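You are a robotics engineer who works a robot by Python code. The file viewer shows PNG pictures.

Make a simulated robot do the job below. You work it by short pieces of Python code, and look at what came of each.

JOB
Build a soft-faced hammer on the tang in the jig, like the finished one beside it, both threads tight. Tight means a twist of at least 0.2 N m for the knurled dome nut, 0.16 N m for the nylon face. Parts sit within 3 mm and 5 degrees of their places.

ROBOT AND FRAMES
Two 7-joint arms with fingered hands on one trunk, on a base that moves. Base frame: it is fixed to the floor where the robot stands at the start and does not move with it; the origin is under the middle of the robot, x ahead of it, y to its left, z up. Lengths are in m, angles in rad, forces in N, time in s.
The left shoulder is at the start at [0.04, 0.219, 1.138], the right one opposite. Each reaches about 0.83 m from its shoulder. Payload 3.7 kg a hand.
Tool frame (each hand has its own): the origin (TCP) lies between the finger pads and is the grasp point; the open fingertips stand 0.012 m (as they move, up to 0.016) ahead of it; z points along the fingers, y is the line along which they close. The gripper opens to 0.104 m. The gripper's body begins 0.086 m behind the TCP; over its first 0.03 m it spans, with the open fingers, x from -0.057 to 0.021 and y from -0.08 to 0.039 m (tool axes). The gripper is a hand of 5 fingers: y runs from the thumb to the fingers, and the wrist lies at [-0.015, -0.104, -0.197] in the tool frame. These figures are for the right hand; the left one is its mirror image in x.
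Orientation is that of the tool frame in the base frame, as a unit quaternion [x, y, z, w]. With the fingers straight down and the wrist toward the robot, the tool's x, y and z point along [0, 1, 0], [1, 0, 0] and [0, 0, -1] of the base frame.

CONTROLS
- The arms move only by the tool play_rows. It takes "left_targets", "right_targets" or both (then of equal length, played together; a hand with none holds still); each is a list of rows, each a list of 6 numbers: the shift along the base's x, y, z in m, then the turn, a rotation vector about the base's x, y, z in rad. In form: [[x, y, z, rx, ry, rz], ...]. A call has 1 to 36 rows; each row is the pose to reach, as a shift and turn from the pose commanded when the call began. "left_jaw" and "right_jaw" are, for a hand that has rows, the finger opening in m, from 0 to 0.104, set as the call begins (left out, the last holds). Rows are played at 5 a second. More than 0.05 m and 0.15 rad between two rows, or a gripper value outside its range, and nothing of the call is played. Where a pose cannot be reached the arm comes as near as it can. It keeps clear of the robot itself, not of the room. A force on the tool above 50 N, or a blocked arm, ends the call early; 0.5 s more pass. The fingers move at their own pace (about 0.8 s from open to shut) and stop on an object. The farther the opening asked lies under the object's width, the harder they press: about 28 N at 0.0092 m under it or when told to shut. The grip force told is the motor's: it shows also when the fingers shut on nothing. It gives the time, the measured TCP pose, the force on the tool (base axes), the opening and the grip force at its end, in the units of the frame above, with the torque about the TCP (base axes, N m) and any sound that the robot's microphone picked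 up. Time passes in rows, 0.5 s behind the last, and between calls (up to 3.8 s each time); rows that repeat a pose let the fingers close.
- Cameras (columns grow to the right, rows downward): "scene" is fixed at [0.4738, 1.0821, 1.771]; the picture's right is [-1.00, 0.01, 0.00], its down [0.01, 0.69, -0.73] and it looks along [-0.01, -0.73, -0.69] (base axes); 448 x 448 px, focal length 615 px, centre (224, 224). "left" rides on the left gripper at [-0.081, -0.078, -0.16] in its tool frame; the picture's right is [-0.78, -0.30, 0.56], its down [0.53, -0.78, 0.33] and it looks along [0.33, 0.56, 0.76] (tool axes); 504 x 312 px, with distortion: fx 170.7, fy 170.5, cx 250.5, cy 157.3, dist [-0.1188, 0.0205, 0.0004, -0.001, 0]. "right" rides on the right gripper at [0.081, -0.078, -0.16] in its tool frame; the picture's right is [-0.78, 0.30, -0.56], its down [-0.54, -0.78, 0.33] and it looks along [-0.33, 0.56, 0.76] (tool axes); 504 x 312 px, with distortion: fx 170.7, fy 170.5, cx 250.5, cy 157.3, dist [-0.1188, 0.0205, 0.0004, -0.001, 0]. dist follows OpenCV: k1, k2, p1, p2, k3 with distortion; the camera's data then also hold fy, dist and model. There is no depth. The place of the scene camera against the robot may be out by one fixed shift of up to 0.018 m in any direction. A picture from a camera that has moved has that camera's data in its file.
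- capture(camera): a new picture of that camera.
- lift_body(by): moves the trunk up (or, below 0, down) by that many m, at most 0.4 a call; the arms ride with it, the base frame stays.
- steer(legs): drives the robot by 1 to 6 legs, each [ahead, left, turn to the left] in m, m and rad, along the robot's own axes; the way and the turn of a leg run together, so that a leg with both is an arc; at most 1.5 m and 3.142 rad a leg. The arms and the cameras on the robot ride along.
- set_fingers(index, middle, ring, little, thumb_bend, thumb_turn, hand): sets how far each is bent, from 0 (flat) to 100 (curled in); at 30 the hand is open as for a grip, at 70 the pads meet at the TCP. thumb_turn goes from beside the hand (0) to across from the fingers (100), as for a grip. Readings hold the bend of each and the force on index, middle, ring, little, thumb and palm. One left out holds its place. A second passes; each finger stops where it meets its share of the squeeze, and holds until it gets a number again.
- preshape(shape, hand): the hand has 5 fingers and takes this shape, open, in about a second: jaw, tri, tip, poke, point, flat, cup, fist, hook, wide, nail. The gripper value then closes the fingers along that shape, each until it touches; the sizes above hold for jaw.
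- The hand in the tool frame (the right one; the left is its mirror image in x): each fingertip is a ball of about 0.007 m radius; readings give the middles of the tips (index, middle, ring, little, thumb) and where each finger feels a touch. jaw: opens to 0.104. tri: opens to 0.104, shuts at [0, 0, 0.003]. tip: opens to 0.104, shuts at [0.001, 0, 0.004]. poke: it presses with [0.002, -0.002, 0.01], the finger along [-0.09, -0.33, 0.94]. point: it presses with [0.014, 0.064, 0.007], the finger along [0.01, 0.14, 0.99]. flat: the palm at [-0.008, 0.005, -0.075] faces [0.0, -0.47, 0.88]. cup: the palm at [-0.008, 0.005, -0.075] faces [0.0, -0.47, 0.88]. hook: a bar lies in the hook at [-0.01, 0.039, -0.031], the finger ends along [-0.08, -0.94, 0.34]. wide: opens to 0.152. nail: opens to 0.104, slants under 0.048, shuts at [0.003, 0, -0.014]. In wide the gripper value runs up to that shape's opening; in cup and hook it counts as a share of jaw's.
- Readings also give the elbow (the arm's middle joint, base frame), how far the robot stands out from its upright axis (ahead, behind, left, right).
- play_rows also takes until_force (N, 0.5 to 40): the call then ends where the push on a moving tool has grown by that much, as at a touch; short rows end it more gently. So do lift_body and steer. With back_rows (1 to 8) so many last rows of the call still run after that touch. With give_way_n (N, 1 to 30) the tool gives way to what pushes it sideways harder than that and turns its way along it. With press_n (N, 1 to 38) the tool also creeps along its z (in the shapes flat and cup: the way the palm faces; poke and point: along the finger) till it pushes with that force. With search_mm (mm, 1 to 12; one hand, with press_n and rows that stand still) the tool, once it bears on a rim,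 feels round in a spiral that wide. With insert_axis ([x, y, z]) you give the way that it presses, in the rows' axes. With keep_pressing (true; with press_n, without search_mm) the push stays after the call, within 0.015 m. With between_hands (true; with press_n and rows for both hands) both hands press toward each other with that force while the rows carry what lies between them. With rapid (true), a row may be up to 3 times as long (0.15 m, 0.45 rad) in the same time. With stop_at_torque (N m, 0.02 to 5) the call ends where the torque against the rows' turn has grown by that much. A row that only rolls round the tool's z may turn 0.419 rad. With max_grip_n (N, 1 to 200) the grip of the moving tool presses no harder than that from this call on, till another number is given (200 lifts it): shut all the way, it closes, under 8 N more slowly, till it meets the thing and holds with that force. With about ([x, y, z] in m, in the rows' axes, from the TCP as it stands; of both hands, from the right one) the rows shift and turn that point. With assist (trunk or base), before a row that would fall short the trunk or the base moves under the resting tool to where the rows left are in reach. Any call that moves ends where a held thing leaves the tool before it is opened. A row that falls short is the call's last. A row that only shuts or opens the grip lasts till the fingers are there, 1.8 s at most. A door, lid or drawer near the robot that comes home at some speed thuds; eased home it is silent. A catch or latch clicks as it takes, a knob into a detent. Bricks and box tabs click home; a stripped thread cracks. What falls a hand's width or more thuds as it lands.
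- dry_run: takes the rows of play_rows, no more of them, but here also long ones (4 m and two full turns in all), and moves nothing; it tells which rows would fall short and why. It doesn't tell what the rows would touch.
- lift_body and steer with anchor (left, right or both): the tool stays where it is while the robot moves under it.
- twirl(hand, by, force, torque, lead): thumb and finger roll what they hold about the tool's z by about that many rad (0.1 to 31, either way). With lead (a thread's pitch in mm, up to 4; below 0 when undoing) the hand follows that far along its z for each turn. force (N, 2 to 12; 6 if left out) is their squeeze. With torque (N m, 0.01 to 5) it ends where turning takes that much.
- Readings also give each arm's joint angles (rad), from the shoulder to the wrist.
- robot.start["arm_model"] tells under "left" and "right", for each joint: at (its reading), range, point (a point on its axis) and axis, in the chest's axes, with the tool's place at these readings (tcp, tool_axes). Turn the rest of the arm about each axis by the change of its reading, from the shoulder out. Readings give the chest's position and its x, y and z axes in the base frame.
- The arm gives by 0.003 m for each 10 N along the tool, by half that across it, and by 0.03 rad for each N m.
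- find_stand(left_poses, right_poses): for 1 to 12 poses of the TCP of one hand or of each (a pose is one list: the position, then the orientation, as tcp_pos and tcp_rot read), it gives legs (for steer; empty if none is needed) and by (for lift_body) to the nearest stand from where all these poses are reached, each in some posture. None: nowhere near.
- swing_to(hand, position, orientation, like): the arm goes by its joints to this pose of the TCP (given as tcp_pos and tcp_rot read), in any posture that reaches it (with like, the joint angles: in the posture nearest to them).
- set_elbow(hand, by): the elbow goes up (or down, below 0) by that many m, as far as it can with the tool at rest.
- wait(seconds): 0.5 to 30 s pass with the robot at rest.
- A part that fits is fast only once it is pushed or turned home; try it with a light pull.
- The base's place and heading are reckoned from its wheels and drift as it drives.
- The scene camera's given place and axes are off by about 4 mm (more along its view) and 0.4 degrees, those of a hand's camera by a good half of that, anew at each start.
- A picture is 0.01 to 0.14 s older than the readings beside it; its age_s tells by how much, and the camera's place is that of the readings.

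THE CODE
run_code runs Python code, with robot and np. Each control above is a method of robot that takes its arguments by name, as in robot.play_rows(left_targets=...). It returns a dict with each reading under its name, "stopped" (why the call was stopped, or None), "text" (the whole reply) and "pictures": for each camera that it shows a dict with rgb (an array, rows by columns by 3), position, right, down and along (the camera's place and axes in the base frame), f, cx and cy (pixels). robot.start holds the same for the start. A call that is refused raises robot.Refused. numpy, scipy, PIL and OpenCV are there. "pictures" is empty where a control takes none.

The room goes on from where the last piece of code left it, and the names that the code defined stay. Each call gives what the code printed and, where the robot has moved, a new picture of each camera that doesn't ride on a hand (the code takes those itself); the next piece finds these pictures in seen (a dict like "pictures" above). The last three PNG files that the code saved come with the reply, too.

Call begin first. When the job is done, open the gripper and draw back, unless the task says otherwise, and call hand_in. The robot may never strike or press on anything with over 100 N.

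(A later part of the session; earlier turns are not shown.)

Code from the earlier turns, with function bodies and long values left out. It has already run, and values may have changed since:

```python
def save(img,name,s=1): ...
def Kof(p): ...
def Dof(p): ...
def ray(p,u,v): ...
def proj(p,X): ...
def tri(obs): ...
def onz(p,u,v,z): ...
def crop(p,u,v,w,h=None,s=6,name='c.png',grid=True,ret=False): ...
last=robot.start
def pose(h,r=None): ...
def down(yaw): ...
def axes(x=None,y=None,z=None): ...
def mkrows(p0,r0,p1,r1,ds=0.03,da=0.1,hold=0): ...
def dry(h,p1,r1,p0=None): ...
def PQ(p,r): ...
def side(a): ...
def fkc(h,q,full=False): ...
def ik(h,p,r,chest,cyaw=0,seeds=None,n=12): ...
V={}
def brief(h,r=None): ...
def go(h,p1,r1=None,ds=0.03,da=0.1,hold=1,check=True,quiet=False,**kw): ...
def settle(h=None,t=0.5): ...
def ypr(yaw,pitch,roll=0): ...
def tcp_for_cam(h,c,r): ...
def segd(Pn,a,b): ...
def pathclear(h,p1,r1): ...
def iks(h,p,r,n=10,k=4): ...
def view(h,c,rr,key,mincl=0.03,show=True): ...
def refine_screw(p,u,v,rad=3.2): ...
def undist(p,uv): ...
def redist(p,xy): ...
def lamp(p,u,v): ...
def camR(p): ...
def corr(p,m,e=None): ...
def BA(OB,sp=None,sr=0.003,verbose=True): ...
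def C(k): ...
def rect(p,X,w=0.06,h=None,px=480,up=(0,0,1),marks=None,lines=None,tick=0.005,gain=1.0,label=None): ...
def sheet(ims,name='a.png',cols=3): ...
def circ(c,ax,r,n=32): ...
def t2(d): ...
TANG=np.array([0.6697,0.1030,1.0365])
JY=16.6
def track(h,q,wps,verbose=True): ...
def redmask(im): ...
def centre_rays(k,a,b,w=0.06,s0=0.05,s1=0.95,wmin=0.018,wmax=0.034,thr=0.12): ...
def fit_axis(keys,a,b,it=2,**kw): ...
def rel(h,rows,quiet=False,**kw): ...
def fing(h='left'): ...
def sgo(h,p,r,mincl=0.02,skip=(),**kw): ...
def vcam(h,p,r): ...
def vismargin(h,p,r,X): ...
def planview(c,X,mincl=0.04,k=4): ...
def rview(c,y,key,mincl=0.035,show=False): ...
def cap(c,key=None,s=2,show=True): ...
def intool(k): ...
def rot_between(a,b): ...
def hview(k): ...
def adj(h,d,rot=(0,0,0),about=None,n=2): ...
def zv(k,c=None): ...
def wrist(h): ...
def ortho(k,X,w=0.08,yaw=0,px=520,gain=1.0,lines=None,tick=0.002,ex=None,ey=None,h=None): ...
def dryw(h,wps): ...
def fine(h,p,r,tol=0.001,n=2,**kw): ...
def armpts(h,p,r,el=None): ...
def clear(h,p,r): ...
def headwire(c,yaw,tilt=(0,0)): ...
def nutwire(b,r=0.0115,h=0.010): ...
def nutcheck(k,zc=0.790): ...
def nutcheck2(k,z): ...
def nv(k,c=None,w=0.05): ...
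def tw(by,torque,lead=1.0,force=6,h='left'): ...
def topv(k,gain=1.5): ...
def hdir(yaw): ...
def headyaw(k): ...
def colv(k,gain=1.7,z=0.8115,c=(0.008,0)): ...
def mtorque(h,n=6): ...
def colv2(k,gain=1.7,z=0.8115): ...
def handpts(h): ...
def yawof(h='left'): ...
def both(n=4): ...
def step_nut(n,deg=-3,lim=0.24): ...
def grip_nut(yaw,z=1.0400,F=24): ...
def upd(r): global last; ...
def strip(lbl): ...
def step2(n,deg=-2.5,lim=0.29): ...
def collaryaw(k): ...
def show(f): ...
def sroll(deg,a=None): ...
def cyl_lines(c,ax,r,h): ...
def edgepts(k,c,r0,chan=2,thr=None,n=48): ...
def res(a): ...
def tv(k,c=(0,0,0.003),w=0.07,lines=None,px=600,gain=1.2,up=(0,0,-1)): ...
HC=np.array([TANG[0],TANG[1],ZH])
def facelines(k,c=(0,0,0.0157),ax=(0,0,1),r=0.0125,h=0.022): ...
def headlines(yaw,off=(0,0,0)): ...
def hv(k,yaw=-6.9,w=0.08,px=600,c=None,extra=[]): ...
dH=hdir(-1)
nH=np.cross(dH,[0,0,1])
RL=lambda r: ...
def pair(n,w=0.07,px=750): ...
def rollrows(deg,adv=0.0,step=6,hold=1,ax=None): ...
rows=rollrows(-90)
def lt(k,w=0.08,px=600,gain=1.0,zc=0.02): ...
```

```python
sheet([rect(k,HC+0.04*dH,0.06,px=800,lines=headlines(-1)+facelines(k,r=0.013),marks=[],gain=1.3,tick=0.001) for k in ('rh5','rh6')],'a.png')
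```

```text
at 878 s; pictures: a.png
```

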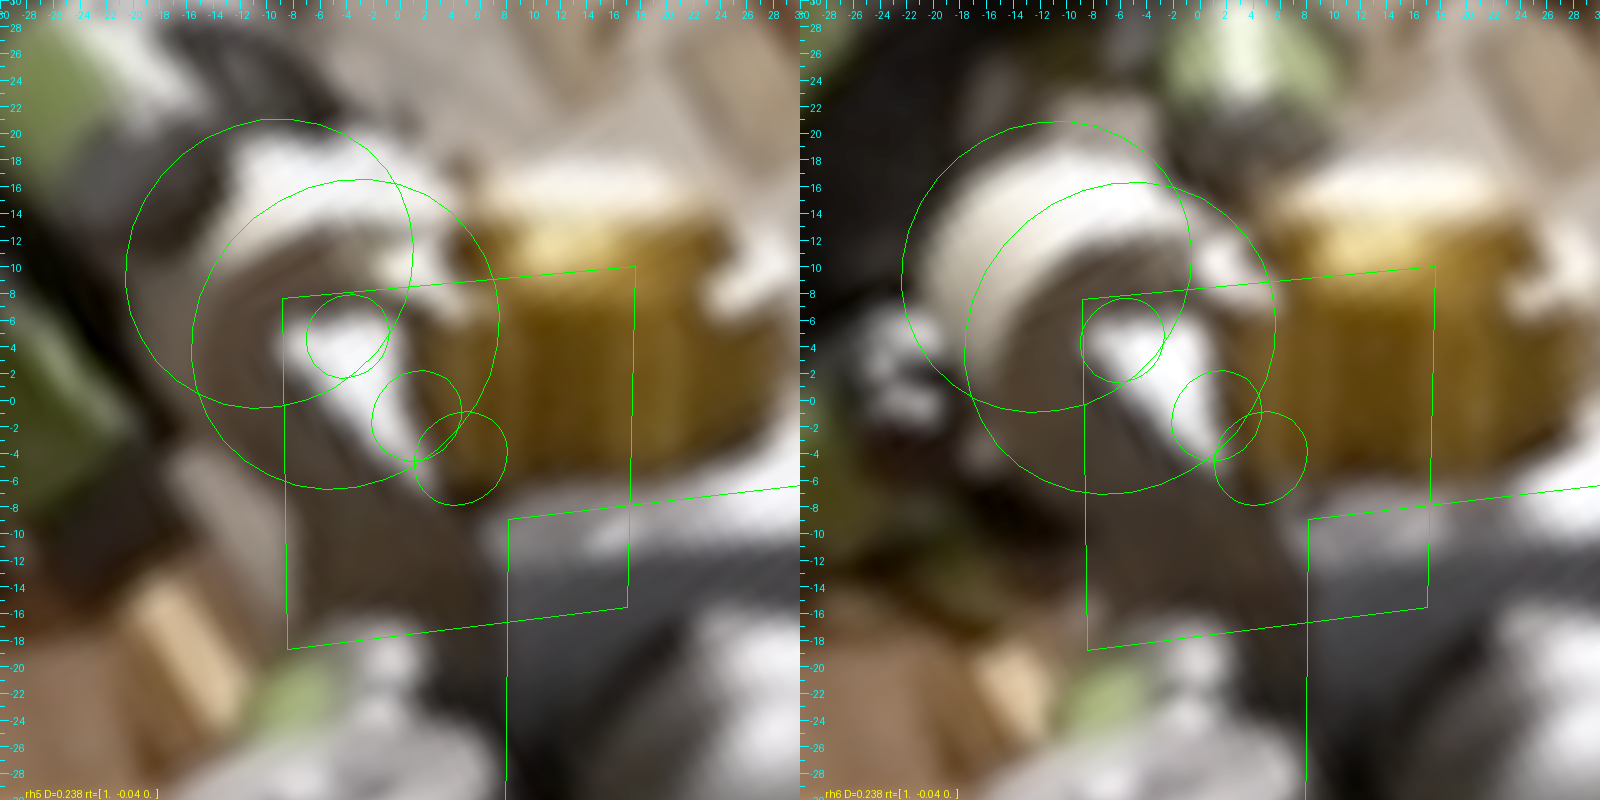

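```python
def uco(h='left'):
    v=pose(h)[0]-HC;return np.round(np.array([v@dH,v@nH,v[2]])*1000,1)
print(uco())
d=np.array([0,0,0.001])-0.0012*nH-0.015*dH
rel('left',[list(d*i/6) for i in range(1,7)]+[list(d)],until_force=2.5);print(uco());fing()
settle();cap('right','rh7',show=False);cap('left','lh7',show=False)
sheet([lt('lh7',px=800),rect('rh7',HC+0.04*dH,0.06,px=800,lines=headlines(-1)+facelines('rh7',r=0.013),marks=[],gain=1.3,tick=0.001)],'a.png')
```

```text
[73.2 -0.8 -0.4]
left t=879.8 stop: None p [0.6535 0.1607 1.0159] F [0.2, 0.1, -0.2] T [0.0, 0.01, 0.03] gap 0.0185 grip 8.6 q [ 1.15  0.8  -0.93  1.24  2.3  -1.58  2.69]
[59.9 -0.1  0.6]
bend [64.0, 63.0, 100.0, 100.0, 63.0, 100.0] forces [5.5, 1.9, 0.1, 0.1, 7.3, 0.0] gap 0.0185 grip 8.6
   tips [[-0.0083, 0.0153, 0.004], [0.0088, 0.0164, 0.0052], [0.0251, -0.0057, -0.0654], [0.0372, -0.0049, -0.0705], [0.0, -0.0178, 0.0027]]
   touch [[-0.0067, 0.0108, 0.0041], [0.0074, 0.0109, 0.0041], None, None, [0.0, -0.0123, 0.0035]]
at 880 s; pictures: scene, a.png
```

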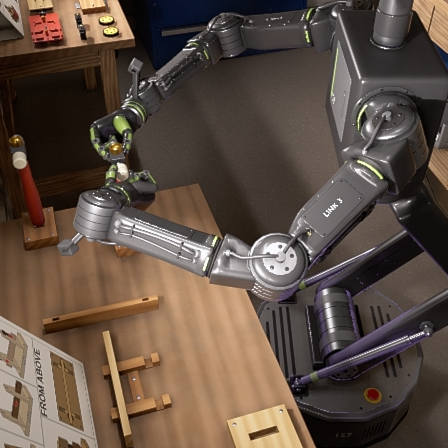

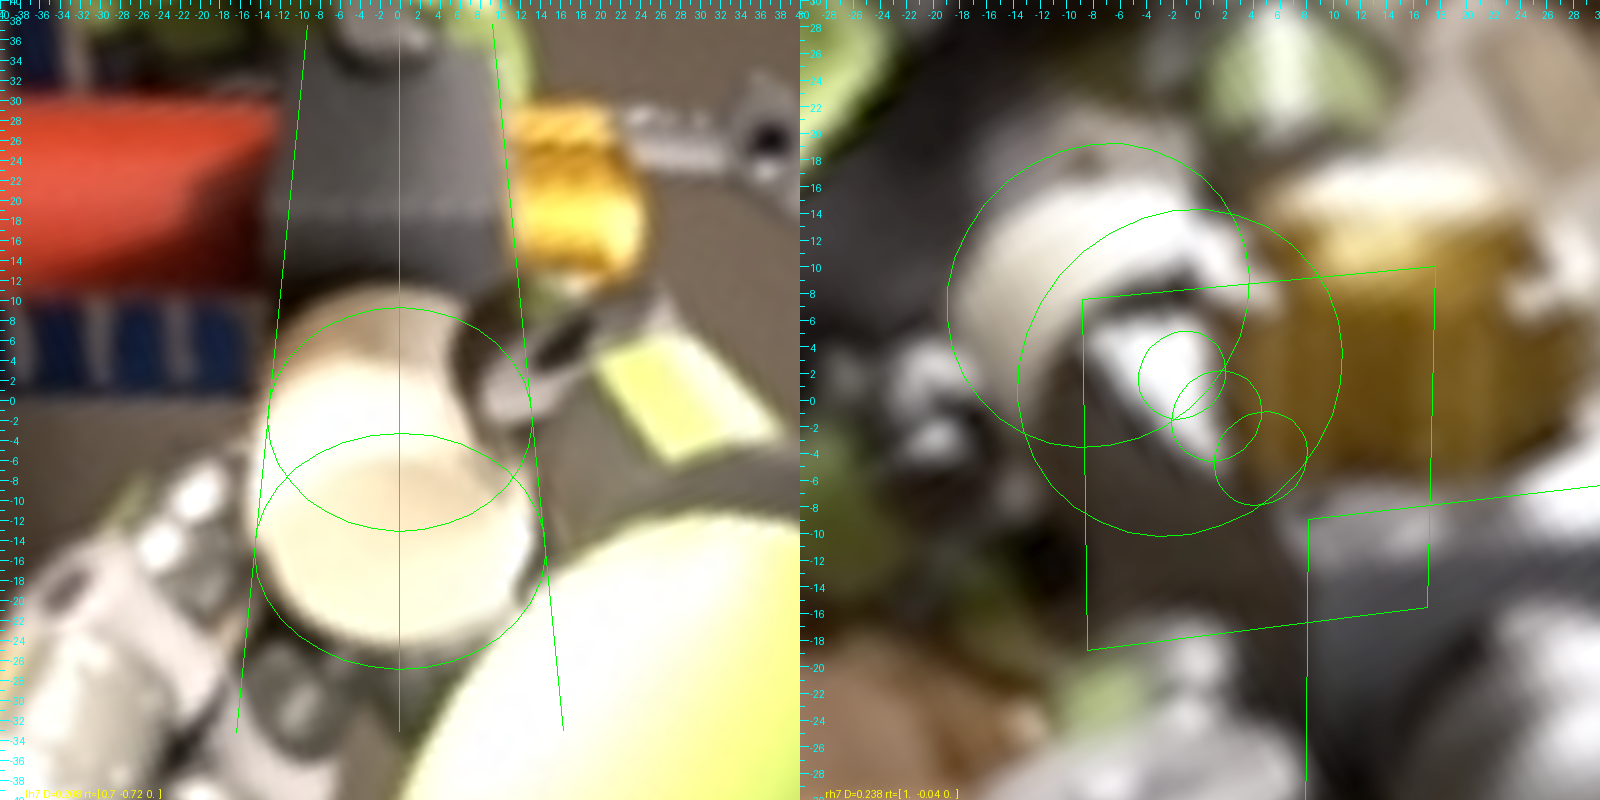

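```python
d0=np.array([0,0,-0.0005])+0.0004*nH
rel('left',[list(d0-0.001*i*dH) for i in range(0,15)],until_force=2.0);print(uco());fing();print(both(2).round(2))
cap('right','rh8',show=False);cap('left','lh8',show=False)
def pr(n): sheet([lt('lh%d'%n,px=800),rect('rh%d'%n,HC+0.04*dH,0.06,px=800,lines=headlines(-1)+facelines('rh%d'%n,r=0.013),marks=[],gain=1.3,tick=0.001)],'a.png')
pr(8)
```

```text
left t=884.1 stop: stopped in row 15 (left hand): the force on the tool changed by as much as was asked; the commanded pose now lies on the row's line, as far along as the tool got p [0.6571 0.1504 1.0138] F [0.9, 0.7, 0.4] T [0.0, 0.02, -0.04] gap 0.0185 grip 9.9 q [ 1.16  0.77 -0.94  1.23  2.29 -1.56  2.7 ]
[49.   0.6 -1.5]
bend [65.0, 64.0, 100.0, 100.0, 63.0, 100.0] forces [6.0, 3.3, 0.1, 0.0, 8.9, 0.0] gap 0.0185 grip 9.9
   tips [[-0.0083, 0.0142, 0.0028], [0.0094, 0.0152, 0.0043], [0.0251, -0.0057, -0.0654], [0.0372, -0.0049, -0.0705], [0.0, -0.0178, 0.0027]]
   touch [[-0.0068, 0.0104, 0.0038], [0.0076, 0.0111, 0.0042], None, None, [-0.0001, -0.0123, 0.0034]]
[ 0.02  0.04 -0.04  0.52  0.62  0.02 -0.   -0.   -0.09 -0.05 -0.41  0.57]
at 885 s; pictures: scene, a.png
```

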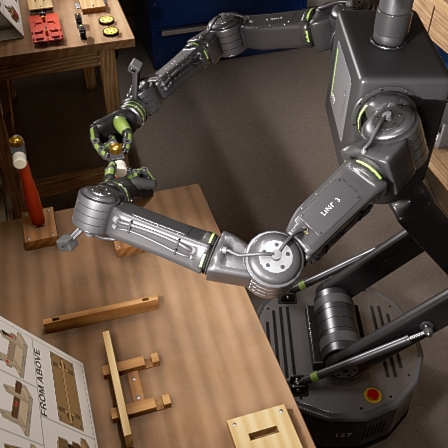

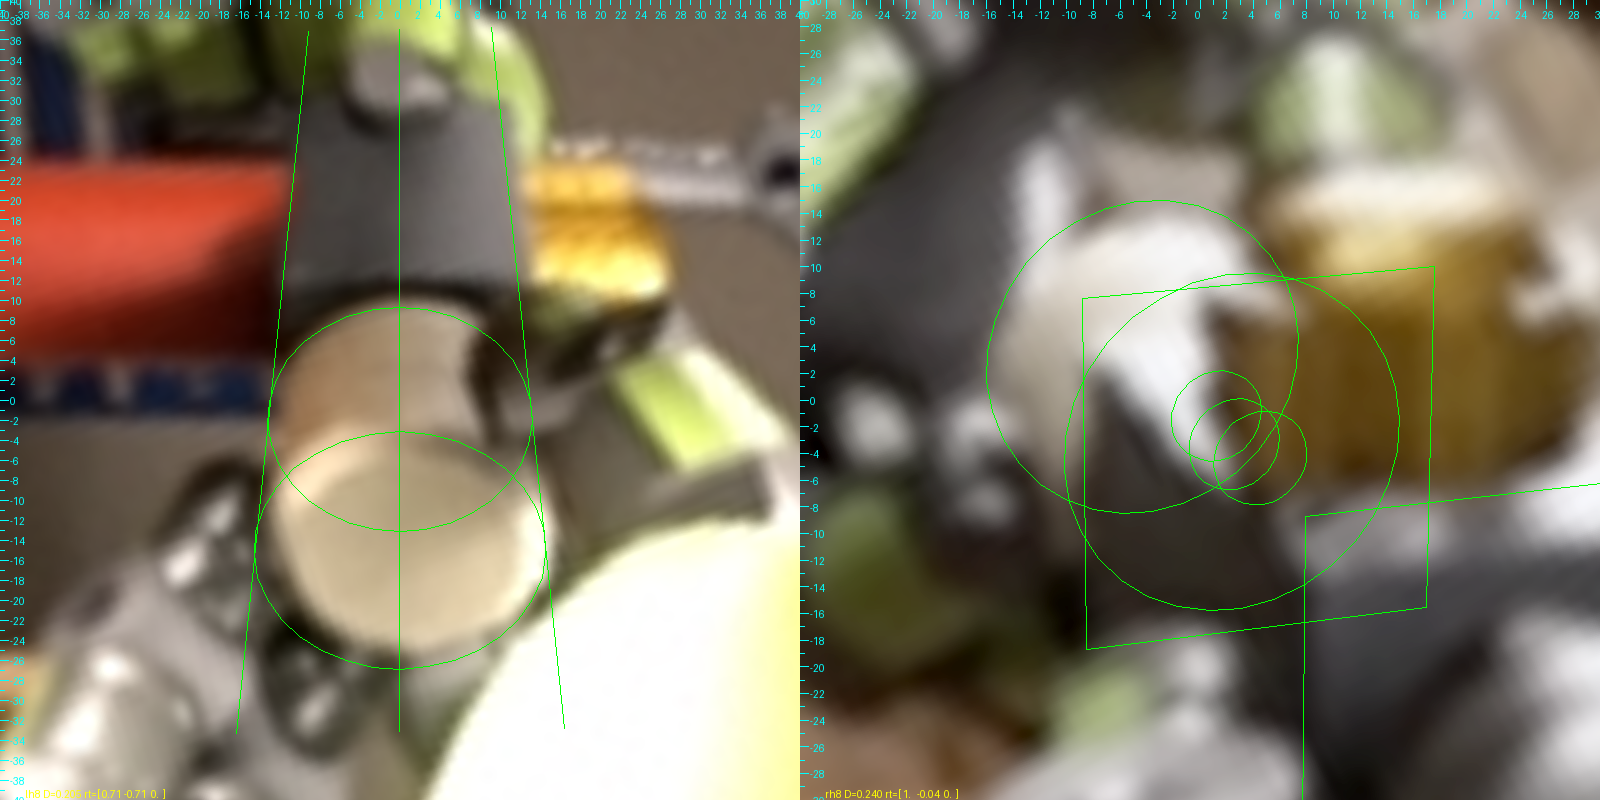

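```python
def rollnow():
    R_=pose('left')[1];return round(float(np.degrees((RL(0).inv()*R_).as_rotvec()[2])),1)
def st(n=2):
    A=both(n);print('roll',rollnow(),uco(),'Tax %.3f'%(A[:3]@dH),'F(d,n,z)',np.round([A[3:6]@dH,A[3:6]@nH,A[5]],1),'R Tax %.3f Tz %.3f'%(A[6:9]@dH,A[8]),'RF',np.round([A[9:]@dH,A[9:]@nH,A[11]],1),np.array(last['left_finger forces'])[[0,1,4]]);return A
for i in range(3):
    r=rel('left',rollrows(35,step=5),press_n=2,quiet=True);print(r['stopped'],r.get('sound'));st()
fing()
cap('right','rh9',show=False);cap('left','lh9',show=False);pr(9)
print(r['text'][-900:])
```

```text
None None
roll -100.1 [46.9  0.2 -0.6] Tax 0.034 F(d,n,z) [2.1 0.8 0.1] R Tax -0.027 Tz -0.070 RF [-1.5 -0.3  0.6] [ 7.   4.7 11.1]
None None
roll -65.0 [46.8  0.2 -0.8] Tax 0.038 F(d,n,z) [1.4 0.4 1.4] R Tax -0.007 Tz -0.065 RF [-0.6 -0.1  0.3] [ 6.4  4.2 10.5]
None None
roll -30.0 [47.3 -0.3 -0.1] Tax 0.052 F(d,n,z) [2.  0.8 1.1] R Tax -0.011 Tz -0.080 RF [-1.7 -0.3  0.4] [ 6.3  4.8 10.4]
bend [65.0, 63.0, 100.0, 100.0, 62.0, 100.0] forces [6.3, 4.8, 0.1, 0.0, 10.4, 0.0] gap 0.018 grip 12.1
   tips [[-0.0099, 0.0145, 0.0048], [0.0086, 0.016, 0.0048], [0.0251, -0.0057, -0.0654], [0.0372, -0.0049, -0.0705], [0.0004, -0.0164, 0.0024]]
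   touch [[-0.0067, 0.0114, 0.0041], [0.0072, 0.0111, 0.0043], None, None, [-0.0009, -0.012, 0.0029]]
]
right_contact_force: [0.9, -1.3, 0.9]
right_ft_torque: [-0.02, 0.01, -0.05]
right_finger_gap: 0.0182
right_grip_force: 15.2
right_shape: tip
right_bend: [62.0, 100.0, 100.0, 100.0, 62.0, 100.0]
right_finger forces: [14.8, 0.0, 0.0, 0.1, 15.1, 0.0]
right_fingertips: [[-0.0004, 0.0179, 0.0042], [-0.0085, -0.0012, -0.0595], [-0.0253, -0.0036, -0.0646], [-0.0368, -0.0054, -0.0702], [-0.0008, -0.0182, 0.0035]]
right_touch: [[0.0, 0.0129, 0.0037], -, -, -, [0.0002, -0.0126, 0.0035]]
right_joint angles: [1.272, 0.476, -1.536, 1.36, 0.188, 0.37, 2.683]
right_elbow: [0.4411, -0.35, 1.0497]
left joints allow a turn about the tool's z of: [6.283, -2.443]
trunk travel left (down, up): [-0.371, 0.1]
robot x, y, heading: [0.1166, 0.0021, 0.0]
stands out: [0.623, 0.361, 0.571, 0.413]
chest position: [0.1209, 0.0007, 1.1342]
chest axes: [[1.0, 0.0, -0.0021], [0.0, 1.0, -0.0011], [0.0021, 0.0011, 1.0]]
at 894 s; pictures: scene, a.png
```

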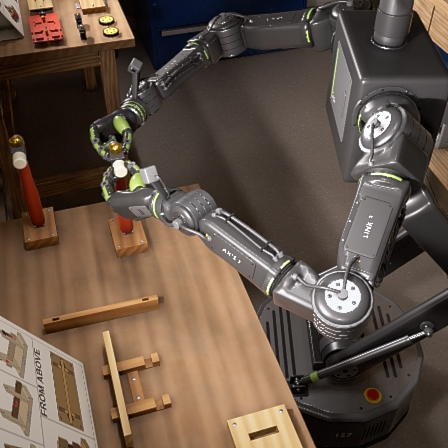

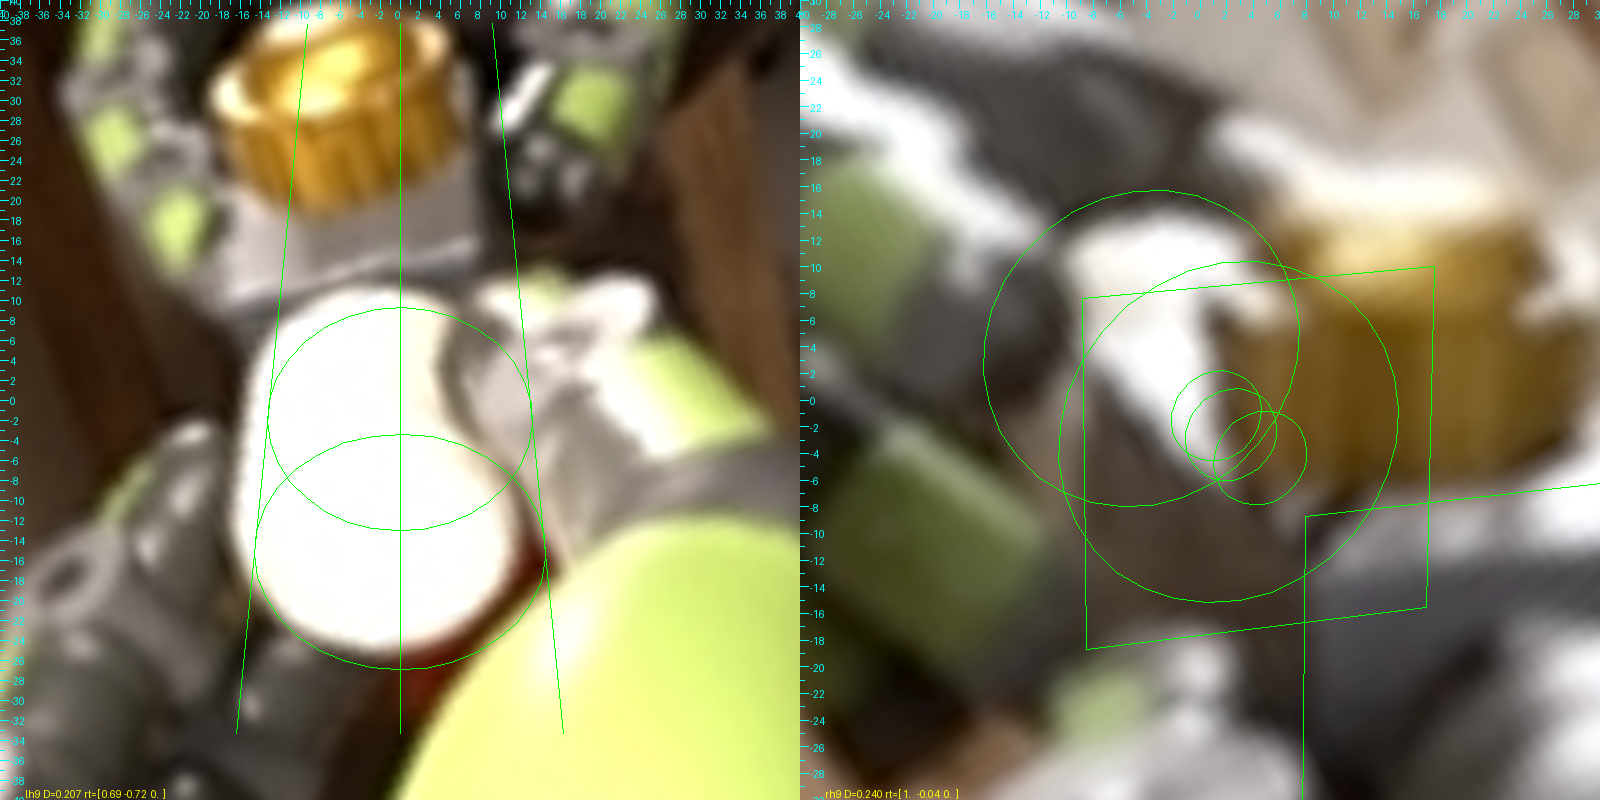

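```python
adj('left',0.001*nH+np.array([0,0,0.0005]));st()
r=rel('left',rollrows(50,step=4),press_n=2,quiet=True);print(r['stopped']);st()
for i in range(4):
    rel('left',[list(0.001*dH)]*2,quiet=True);A=st()
    if A[3:6]@dH<-1.3: break
cap('right','rh10',show=False);cap('left','lh10',show=False);pr(10);print(last['left_elbow'],np.round(last['left_joint angles'],2))
```

```text
left t=895.5 stop: None p [0.6569 0.1491 1.0157] F [-0.7, 2.3, -0.8] T [0.04, 0.05, -0.01] gap 0.0182 grip 10.8 q [ 0.75  1.08 -0.82  1.98  1.22 -0.43  2.03]
roll -29.8 [47.8  0.1  0.6] Tax 0.023 F(d,n,z) [ 1.7 -0.1 -1. ] R Tax 0.003 Tz -0.080 RF [-1.4  0.3  0.3] [4.7 3.8 7. ]
None
roll 20.0 [46.1  1.  -0.2] Tax 0.015 F(d,n,z) [ 2.2 -1.4 -1.3] R Tax 0.004 Tz -0.095 RF [-1.5  0.9  0.8] [ 6.3  5.5 11.2]
roll 19.9 [46.6  1.  -0.5] Tax -0.005 F(d,n,z) [ 1.5 -1.6 -0.5] R Tax 0.054 Tz -0.075 RF [-1.4  1.4  0. ] [ 6.8  5.3 11.3]
roll 20.0 [46.5  1.6  0.7] Tax -0.004 F(d,n,z) [ 0.1 -2.  -0.1] R Tax 0.036 Tz -0.115 RF [0.2 1.8 0.2] [5.2 3.4 8. ]
roll 20.0 [47.6  2.   1.4] Tax 0.016 F(d,n,z) [-0.8 -1.7 -2. ] R Tax 0.032 Tz -0.090 RF [0.5 1.6 0.1] [ 4.8  4.5 10.3]
roll 20.0 [48.1  1.1  0.2] Tax 0.028 F(d,n,z) [-1.6 -1.3 -3. ] R Tax 0.026 Tz -0.110 RF [0.9 1.1 0. ] [ 4.2  4.4 10.3]
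[0.2602, 0.4692, 0.9671] [ 0.48  0.94 -0.69  1.84  0.62  0.19  1.69]
at 907 s; pictures: scene, a.png
```

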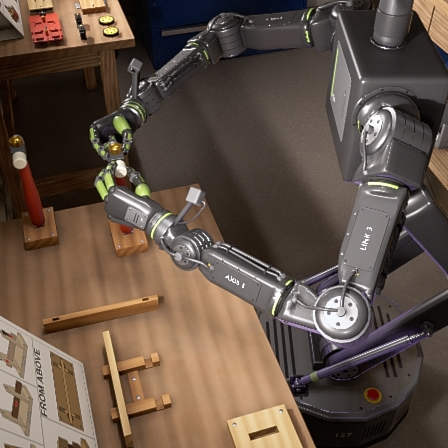

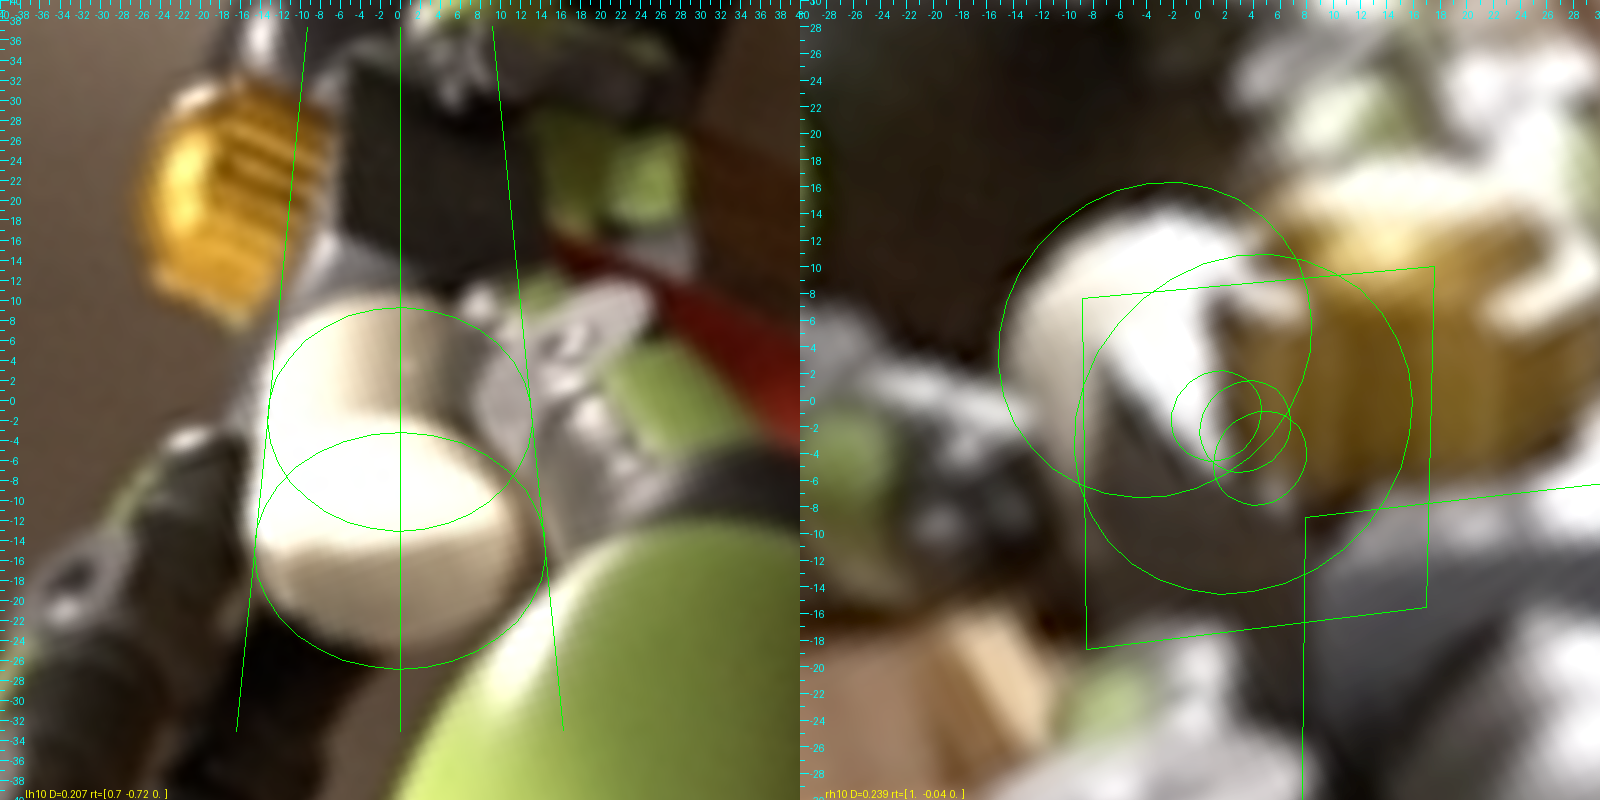

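```python
def null(A,k=0.0004):
    F=A[3:6]-dH*(A[3:6]@dH);rel('left',[list(k*F)]*2,quiet=True);return st()
A=null(A);A=null(A)
for i in range(3):
    if A[3:6]@dH<-2.0: break
    rel('left',[list(0.0008*dH)]*2,quiet=True);A=st()
A=null(A)
```

```text
roll 20.0 [48.8  0.5 -1.1] Tax 0.023 F(d,n,z) [-1.5 -0.6 -1.4] R Tax 0.020 Tz -0.070 RF [1.  0.6 0.2] [4.9 3.7 8.6]
roll 20.0 [47.9  1.8  0.3] Tax -0.007 F(d,n,z) [-1.9 -1.3 -0.5] R Tax 0.023 Tz -0.095 RF [1.7 0.9 0. ] [ 5.5  4.2 10.5]
roll 20.0 [48.3 -0.2 -0.4] Tax -0.001 F(d,n,z) [-2.5 -0.7  1.1] R Tax -0.033 Tz -0.070 RF [2.4 0.9 0.1] [6.1 4.2 9.7]
roll 20.0 [49.2  0.4 -0.3] Tax -0.001 F(d,n,z) [-3.5 -1.1 -0. ] R Tax -0.004 Tz -0.080 RF [3.1 1.3 0. ] [ 5.4  4.1 10. ]
at 914 s; pictures: scene
```

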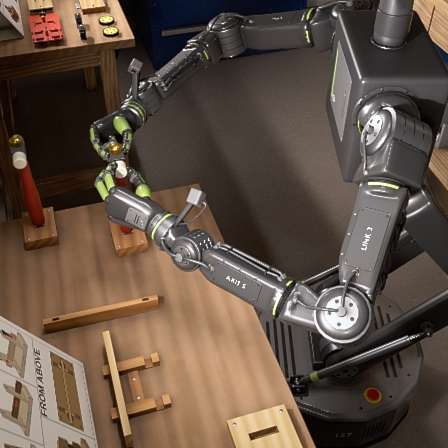

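```python
rel('left',[list(-0.001*dH),list(-0.002*dH),list(-0.002*dH)],quiet=True);st()
r=rel('left',rollrows(35,step=4),press_n=1,quiet=True);print(r['stopped']);A=st();A=null(A)
print(last['left_elbow'])
rel('left',[[0,0,0]]*3,jaw=0.04);fing()
rel('left',[list(0.008*i*dH) for i in range(1,6)]);print(uco())
settle();cap('right','rh11',show=False);cap('left','lh11',show=False)
sheet([lt('lh11',px=800,zc=0.05),rect('rh11',HC+0.04*dH,0.06,px=800,lines=headlines(-1),marks=[],gain=1.3,tick=0.001)],'a.png')
```

```text
roll 20.0 [47.8  0.8  0.1] Tax -0.013 F(d,n,z) [-2.3 -1.4 -1.1] R Tax 0.032 Tz -0.080 RF [ 1.5  1.  -0.4] [ 5.3  4.4 10.4]
None
roll 55.0 [45.9 -0.9 -0.7] Tax 0.045 F(d,n,z) [ 1.1 -0.7 -1.4] R Tax 0.016 Tz -0.075 RF [-1.   0.8 -0.1] [4.3 3.4 8. ]
roll 55.0 [45.6 -1.1 -1. ] Tax 0.003 F(d,n,z) [ 1.7 -0.7  0.3] R Tax 0.005 Tz -0.070 RF [-1.5  0.7  0.2] [4.6 3.8 7.4]
[0.2883, 0.4398, 0.9458]
left t=922.2 stop: None p [0.6571 0.1476 1.0145] F [0.0, 0.2, 0.4] T [-0.02, 0.0, 0.01] gap 0.0384 grip 0.1 q [ 0.54  0.81 -0.73  1.56  0.34  0.69  1.42]
bend [54.0, 54.0, 95.0, 96.0, 55.0, 100.0] forces [0.1, 0.1, 0.0, 0.0, 0.1, 0.1] gap 0.0384 grip 0.1
   tips [[-0.009, 0.0277, 0.0032], [0.0087, 0.0278, 0.0039], [0.0245, -0.0071, -0.0559], [0.0377, -0.0088, -0.0615], [-0.0003, -0.0286, 0.0024]]
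   touch None
left t=923.6 stop: None p [0.6466 0.1883 1.0139] F [0.1, -0.8, 0.1] T [0.0, 0.0, -0.01] gap 0.0384 grip 0.0 q [ 0.5   0.9  -0.7   1.55  0.36  0.78  1.46]
[88.4  0.7 -1.4]
at 924 s; pictures: scene, a.png
```

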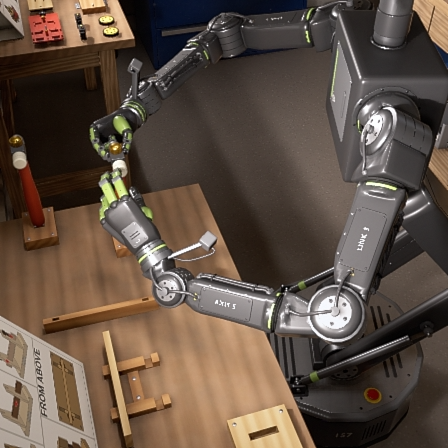

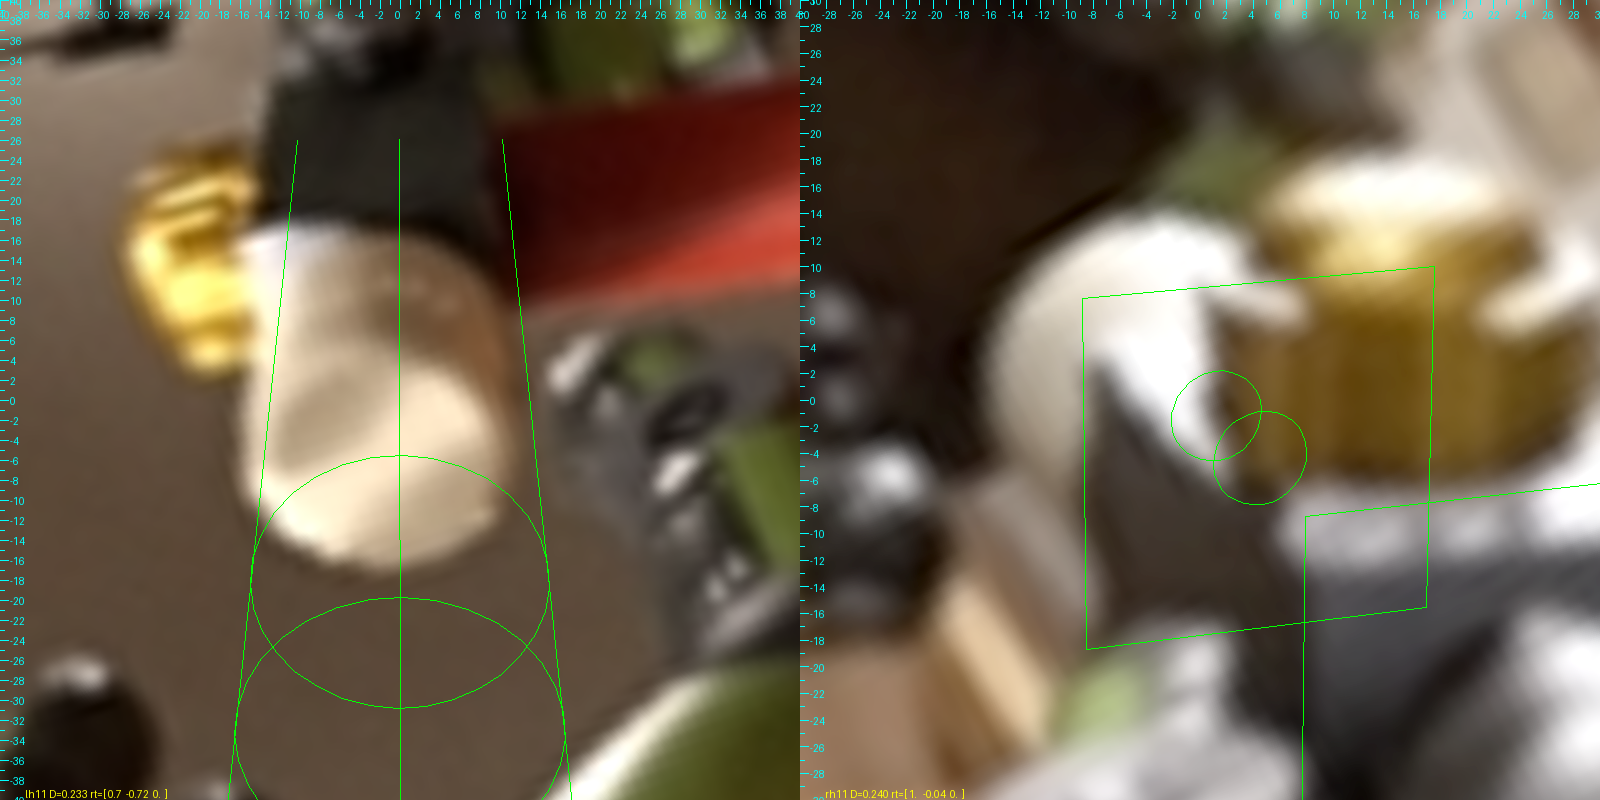

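```python
rel('left',rollrows(-100,step=6));print(last['left_elbow'],rollnow(),uco())
upd(robot.preshape(shape='tip',hand='left'))
rel('left',[[0,0,0]]*4,jaw=0.04);fing()
settle();cap('left','lh12',show=False)
u=uco();d=(62-u[0])/1000*dH
rel('left',[list(d*i/5) for i in range(1,6)]+[list(d)],until_force=2.5);print(uco())
settle();cap('left','lh13',show=False)
sheet([lt('lh12',px=800,zc=0.05),lt('lh13',px=800,zc=0.025)],'a.png')
```

```text
left t=928.2 stop: None p [0.6451 0.1868 1.0146] F [0.0, 0.7, -0.7] T [0.03, 0.0, -0.02] gap 0.0384 grip 0.2 q [ 1.4   1.27 -1.59  1.93  1.88 -0.31  1.78]
[0.2697, 0.515, 1.1235] -45.0 [87.3 -1.2 -0.7]
left t=931.3 stop: None p [0.6453 0.187  1.0145] F [0.5, -0.6, 0.0] T [0.02, 0.02, 0.0] gap 0.0409 grip 0.0 q [ 1.4   1.27 -1.59  1.93  1.88 -0.31  1.78]
bend [55.0, 93.0, 95.0, 96.0, 54.0, 100.0] forces [0.1, 0.1, 0.0, 0.1, 0.0, 0.0] gap 0.0409 grip 0.0
   tips [[0.0004, 0.028, 0.0044], [0.0082, -0.0042, -0.0472], [0.0251, -0.0069, -0.0552], [0.0366, -0.0095, -0.0605], [0.0, -0.0279, 0.0023]]
   touch None
left t=933.2 stop: None p [0.6541 0.1623 1.0154] F [0.1, -0.3, -0.7] T [-0.02, -0.02, -0.04] gap 0.0409 grip 0.0 q [ 1.45  1.2  -1.65  1.93  1.7  -0.28  1.99]
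[61.3  0.9  0.1]
at 934 s; pictures: scene, a.png
```

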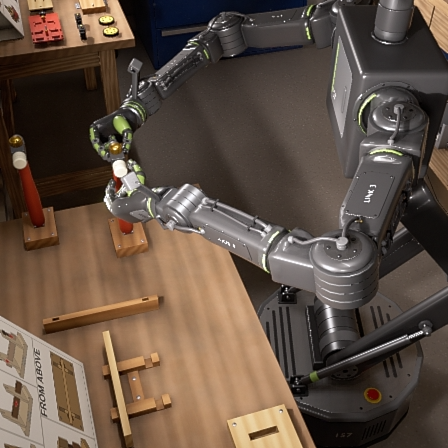

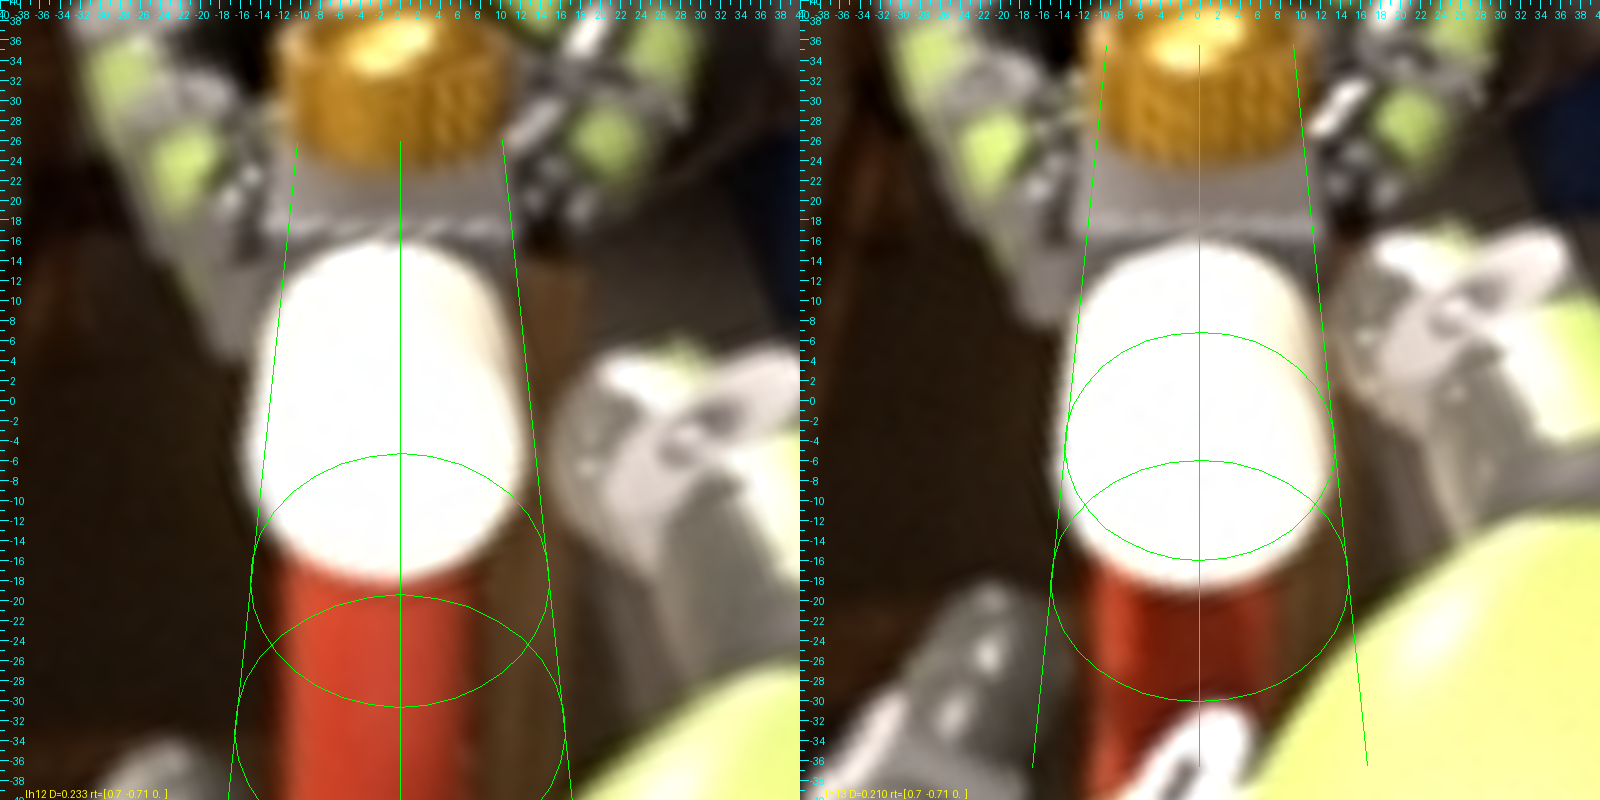

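```python
u=uco();d=(47-u[0])/1000*dH+np.array([0,0,0.0004])+0.0003*nH
rel('left',[list(d*i/5) for i in range(1,6)]+[list(d)],until_force=2.5);print(uco())
rel('left',[[0,0,0]]*3,jaw=0.031,max_grip_n=6,quiet=True)
rel('left',[[0,0,0]]*5,jaw=0.016,max_grip_n=6,quiet=True);fing();A=st()
cap('left','lh14',show=False);cap('right','rh14',show=False);pr(14)
```

```text
left t=935.1 stop: None p [0.6578 0.1484 1.0143] F [0.6, 0.0, 0.3] T [0.01, -0.01, 0.01] gap 0.0409 grip 0.1 q [ 1.47  1.17 -1.67  1.94  1.57 -0.27  2.13]
[46.9  0.7 -1. ]
bend [61.0, 99.0, 100.0, 100.0, 61.0, 100.0] forces [5.7, 0.1, 0.0, 0.0, 5.0, 0.0] gap 0.0198 grip 6.2
   tips [[-0.0009, 0.0171, 0.0042], [0.0082, -0.0037, -0.0562], [0.025, -0.0072, -0.0631], [0.0365, -0.0072, -0.0688], [0.0013, -0.0185, 0.0035]]
   touch [[0.0005, 0.0117, 0.0038], None, None, None, [-0.0004, -0.0124, 0.0031]]
roll -45.0 [47.   0.8 -1.1] Tax -0.011 F(d,n,z) [-0.6 -0.1 -0.1] R Tax -0.015 Tz -0.075 RF [0.4 0.4 0. ] [5.7 0.  5. ]
at 939 s; pictures: scene, a.png
```

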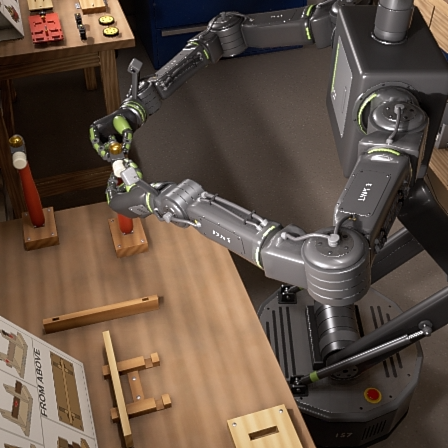

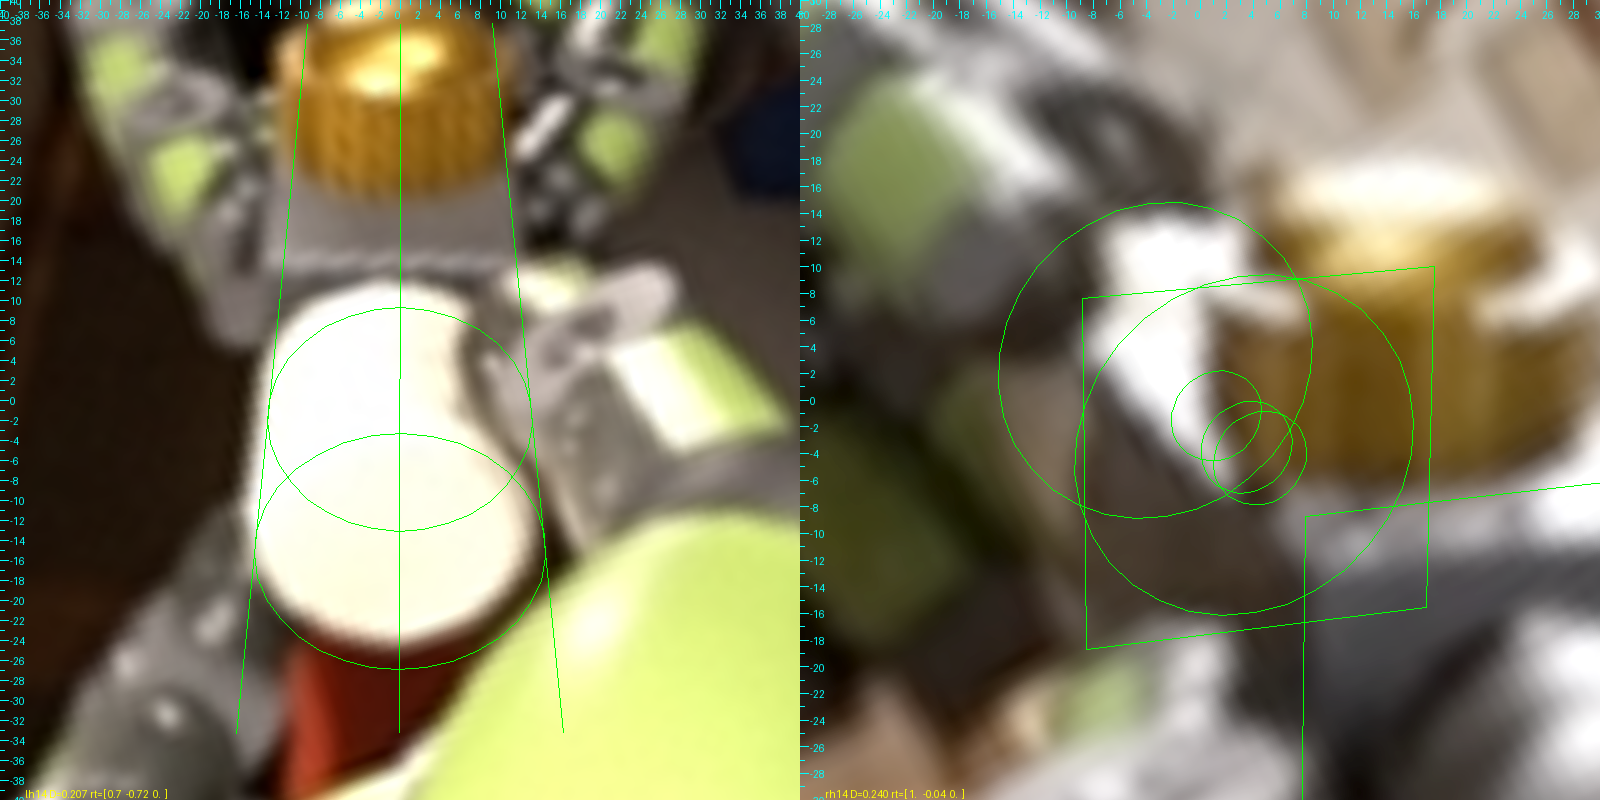

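```python
tw(9.5,0.08,lead=1.2,force=6);A=st();fing('right')
cap('left','lh15',show=False);cap('right','rh15',show=False)
sheet([lt('lh14',px=800),lt('lh15',px=800)],'a.png')
```

```text
>> ['fingers rolled: 9.495', 'strokes: 17']
left t=973.5 stop: None p [0.6569 0.146  1.0139] F [-0.3, -0.5, -0.1] T [-0.01, -0.05, -0.02] gap 0.0294 grip 0.1 q [ 1.47  1.16 -1.67  1.94  1.56 -0.27  2.15]
['fingers rolled: 9.495', 'strokes: 17']
roll -45.0 [45.1 -0.7 -1.4] Tax 0.013 F(d,n,z) [-0.  -0.1 -0. ] R Tax -0.021 Tz -0.015 RF [ 0.2  0.6 -0.2] [0.  0.  0.1]
bend [62.0, 100.0, 100.0, 100.0, 61.0, 100.0] forces [14.2, 0.0, 0.0, 0.1, 14.1, 0.1] gap 0.0194 grip 15.0
   tips [[0.0021, 0.0161, 0.0042], [-0.0085, -0.0012, -0.0595], [-0.0253, -0.0036, -0.0646], [-0.0368, -0.0054, -0.0702], [0.0028, -0.0187, 0.0038]]
   touch [[0.0017, 0.012, 0.004], None, None, None, [0.0017, -0.0142, 0.0034]]
at 975 s; pictures: scene, a.png
```

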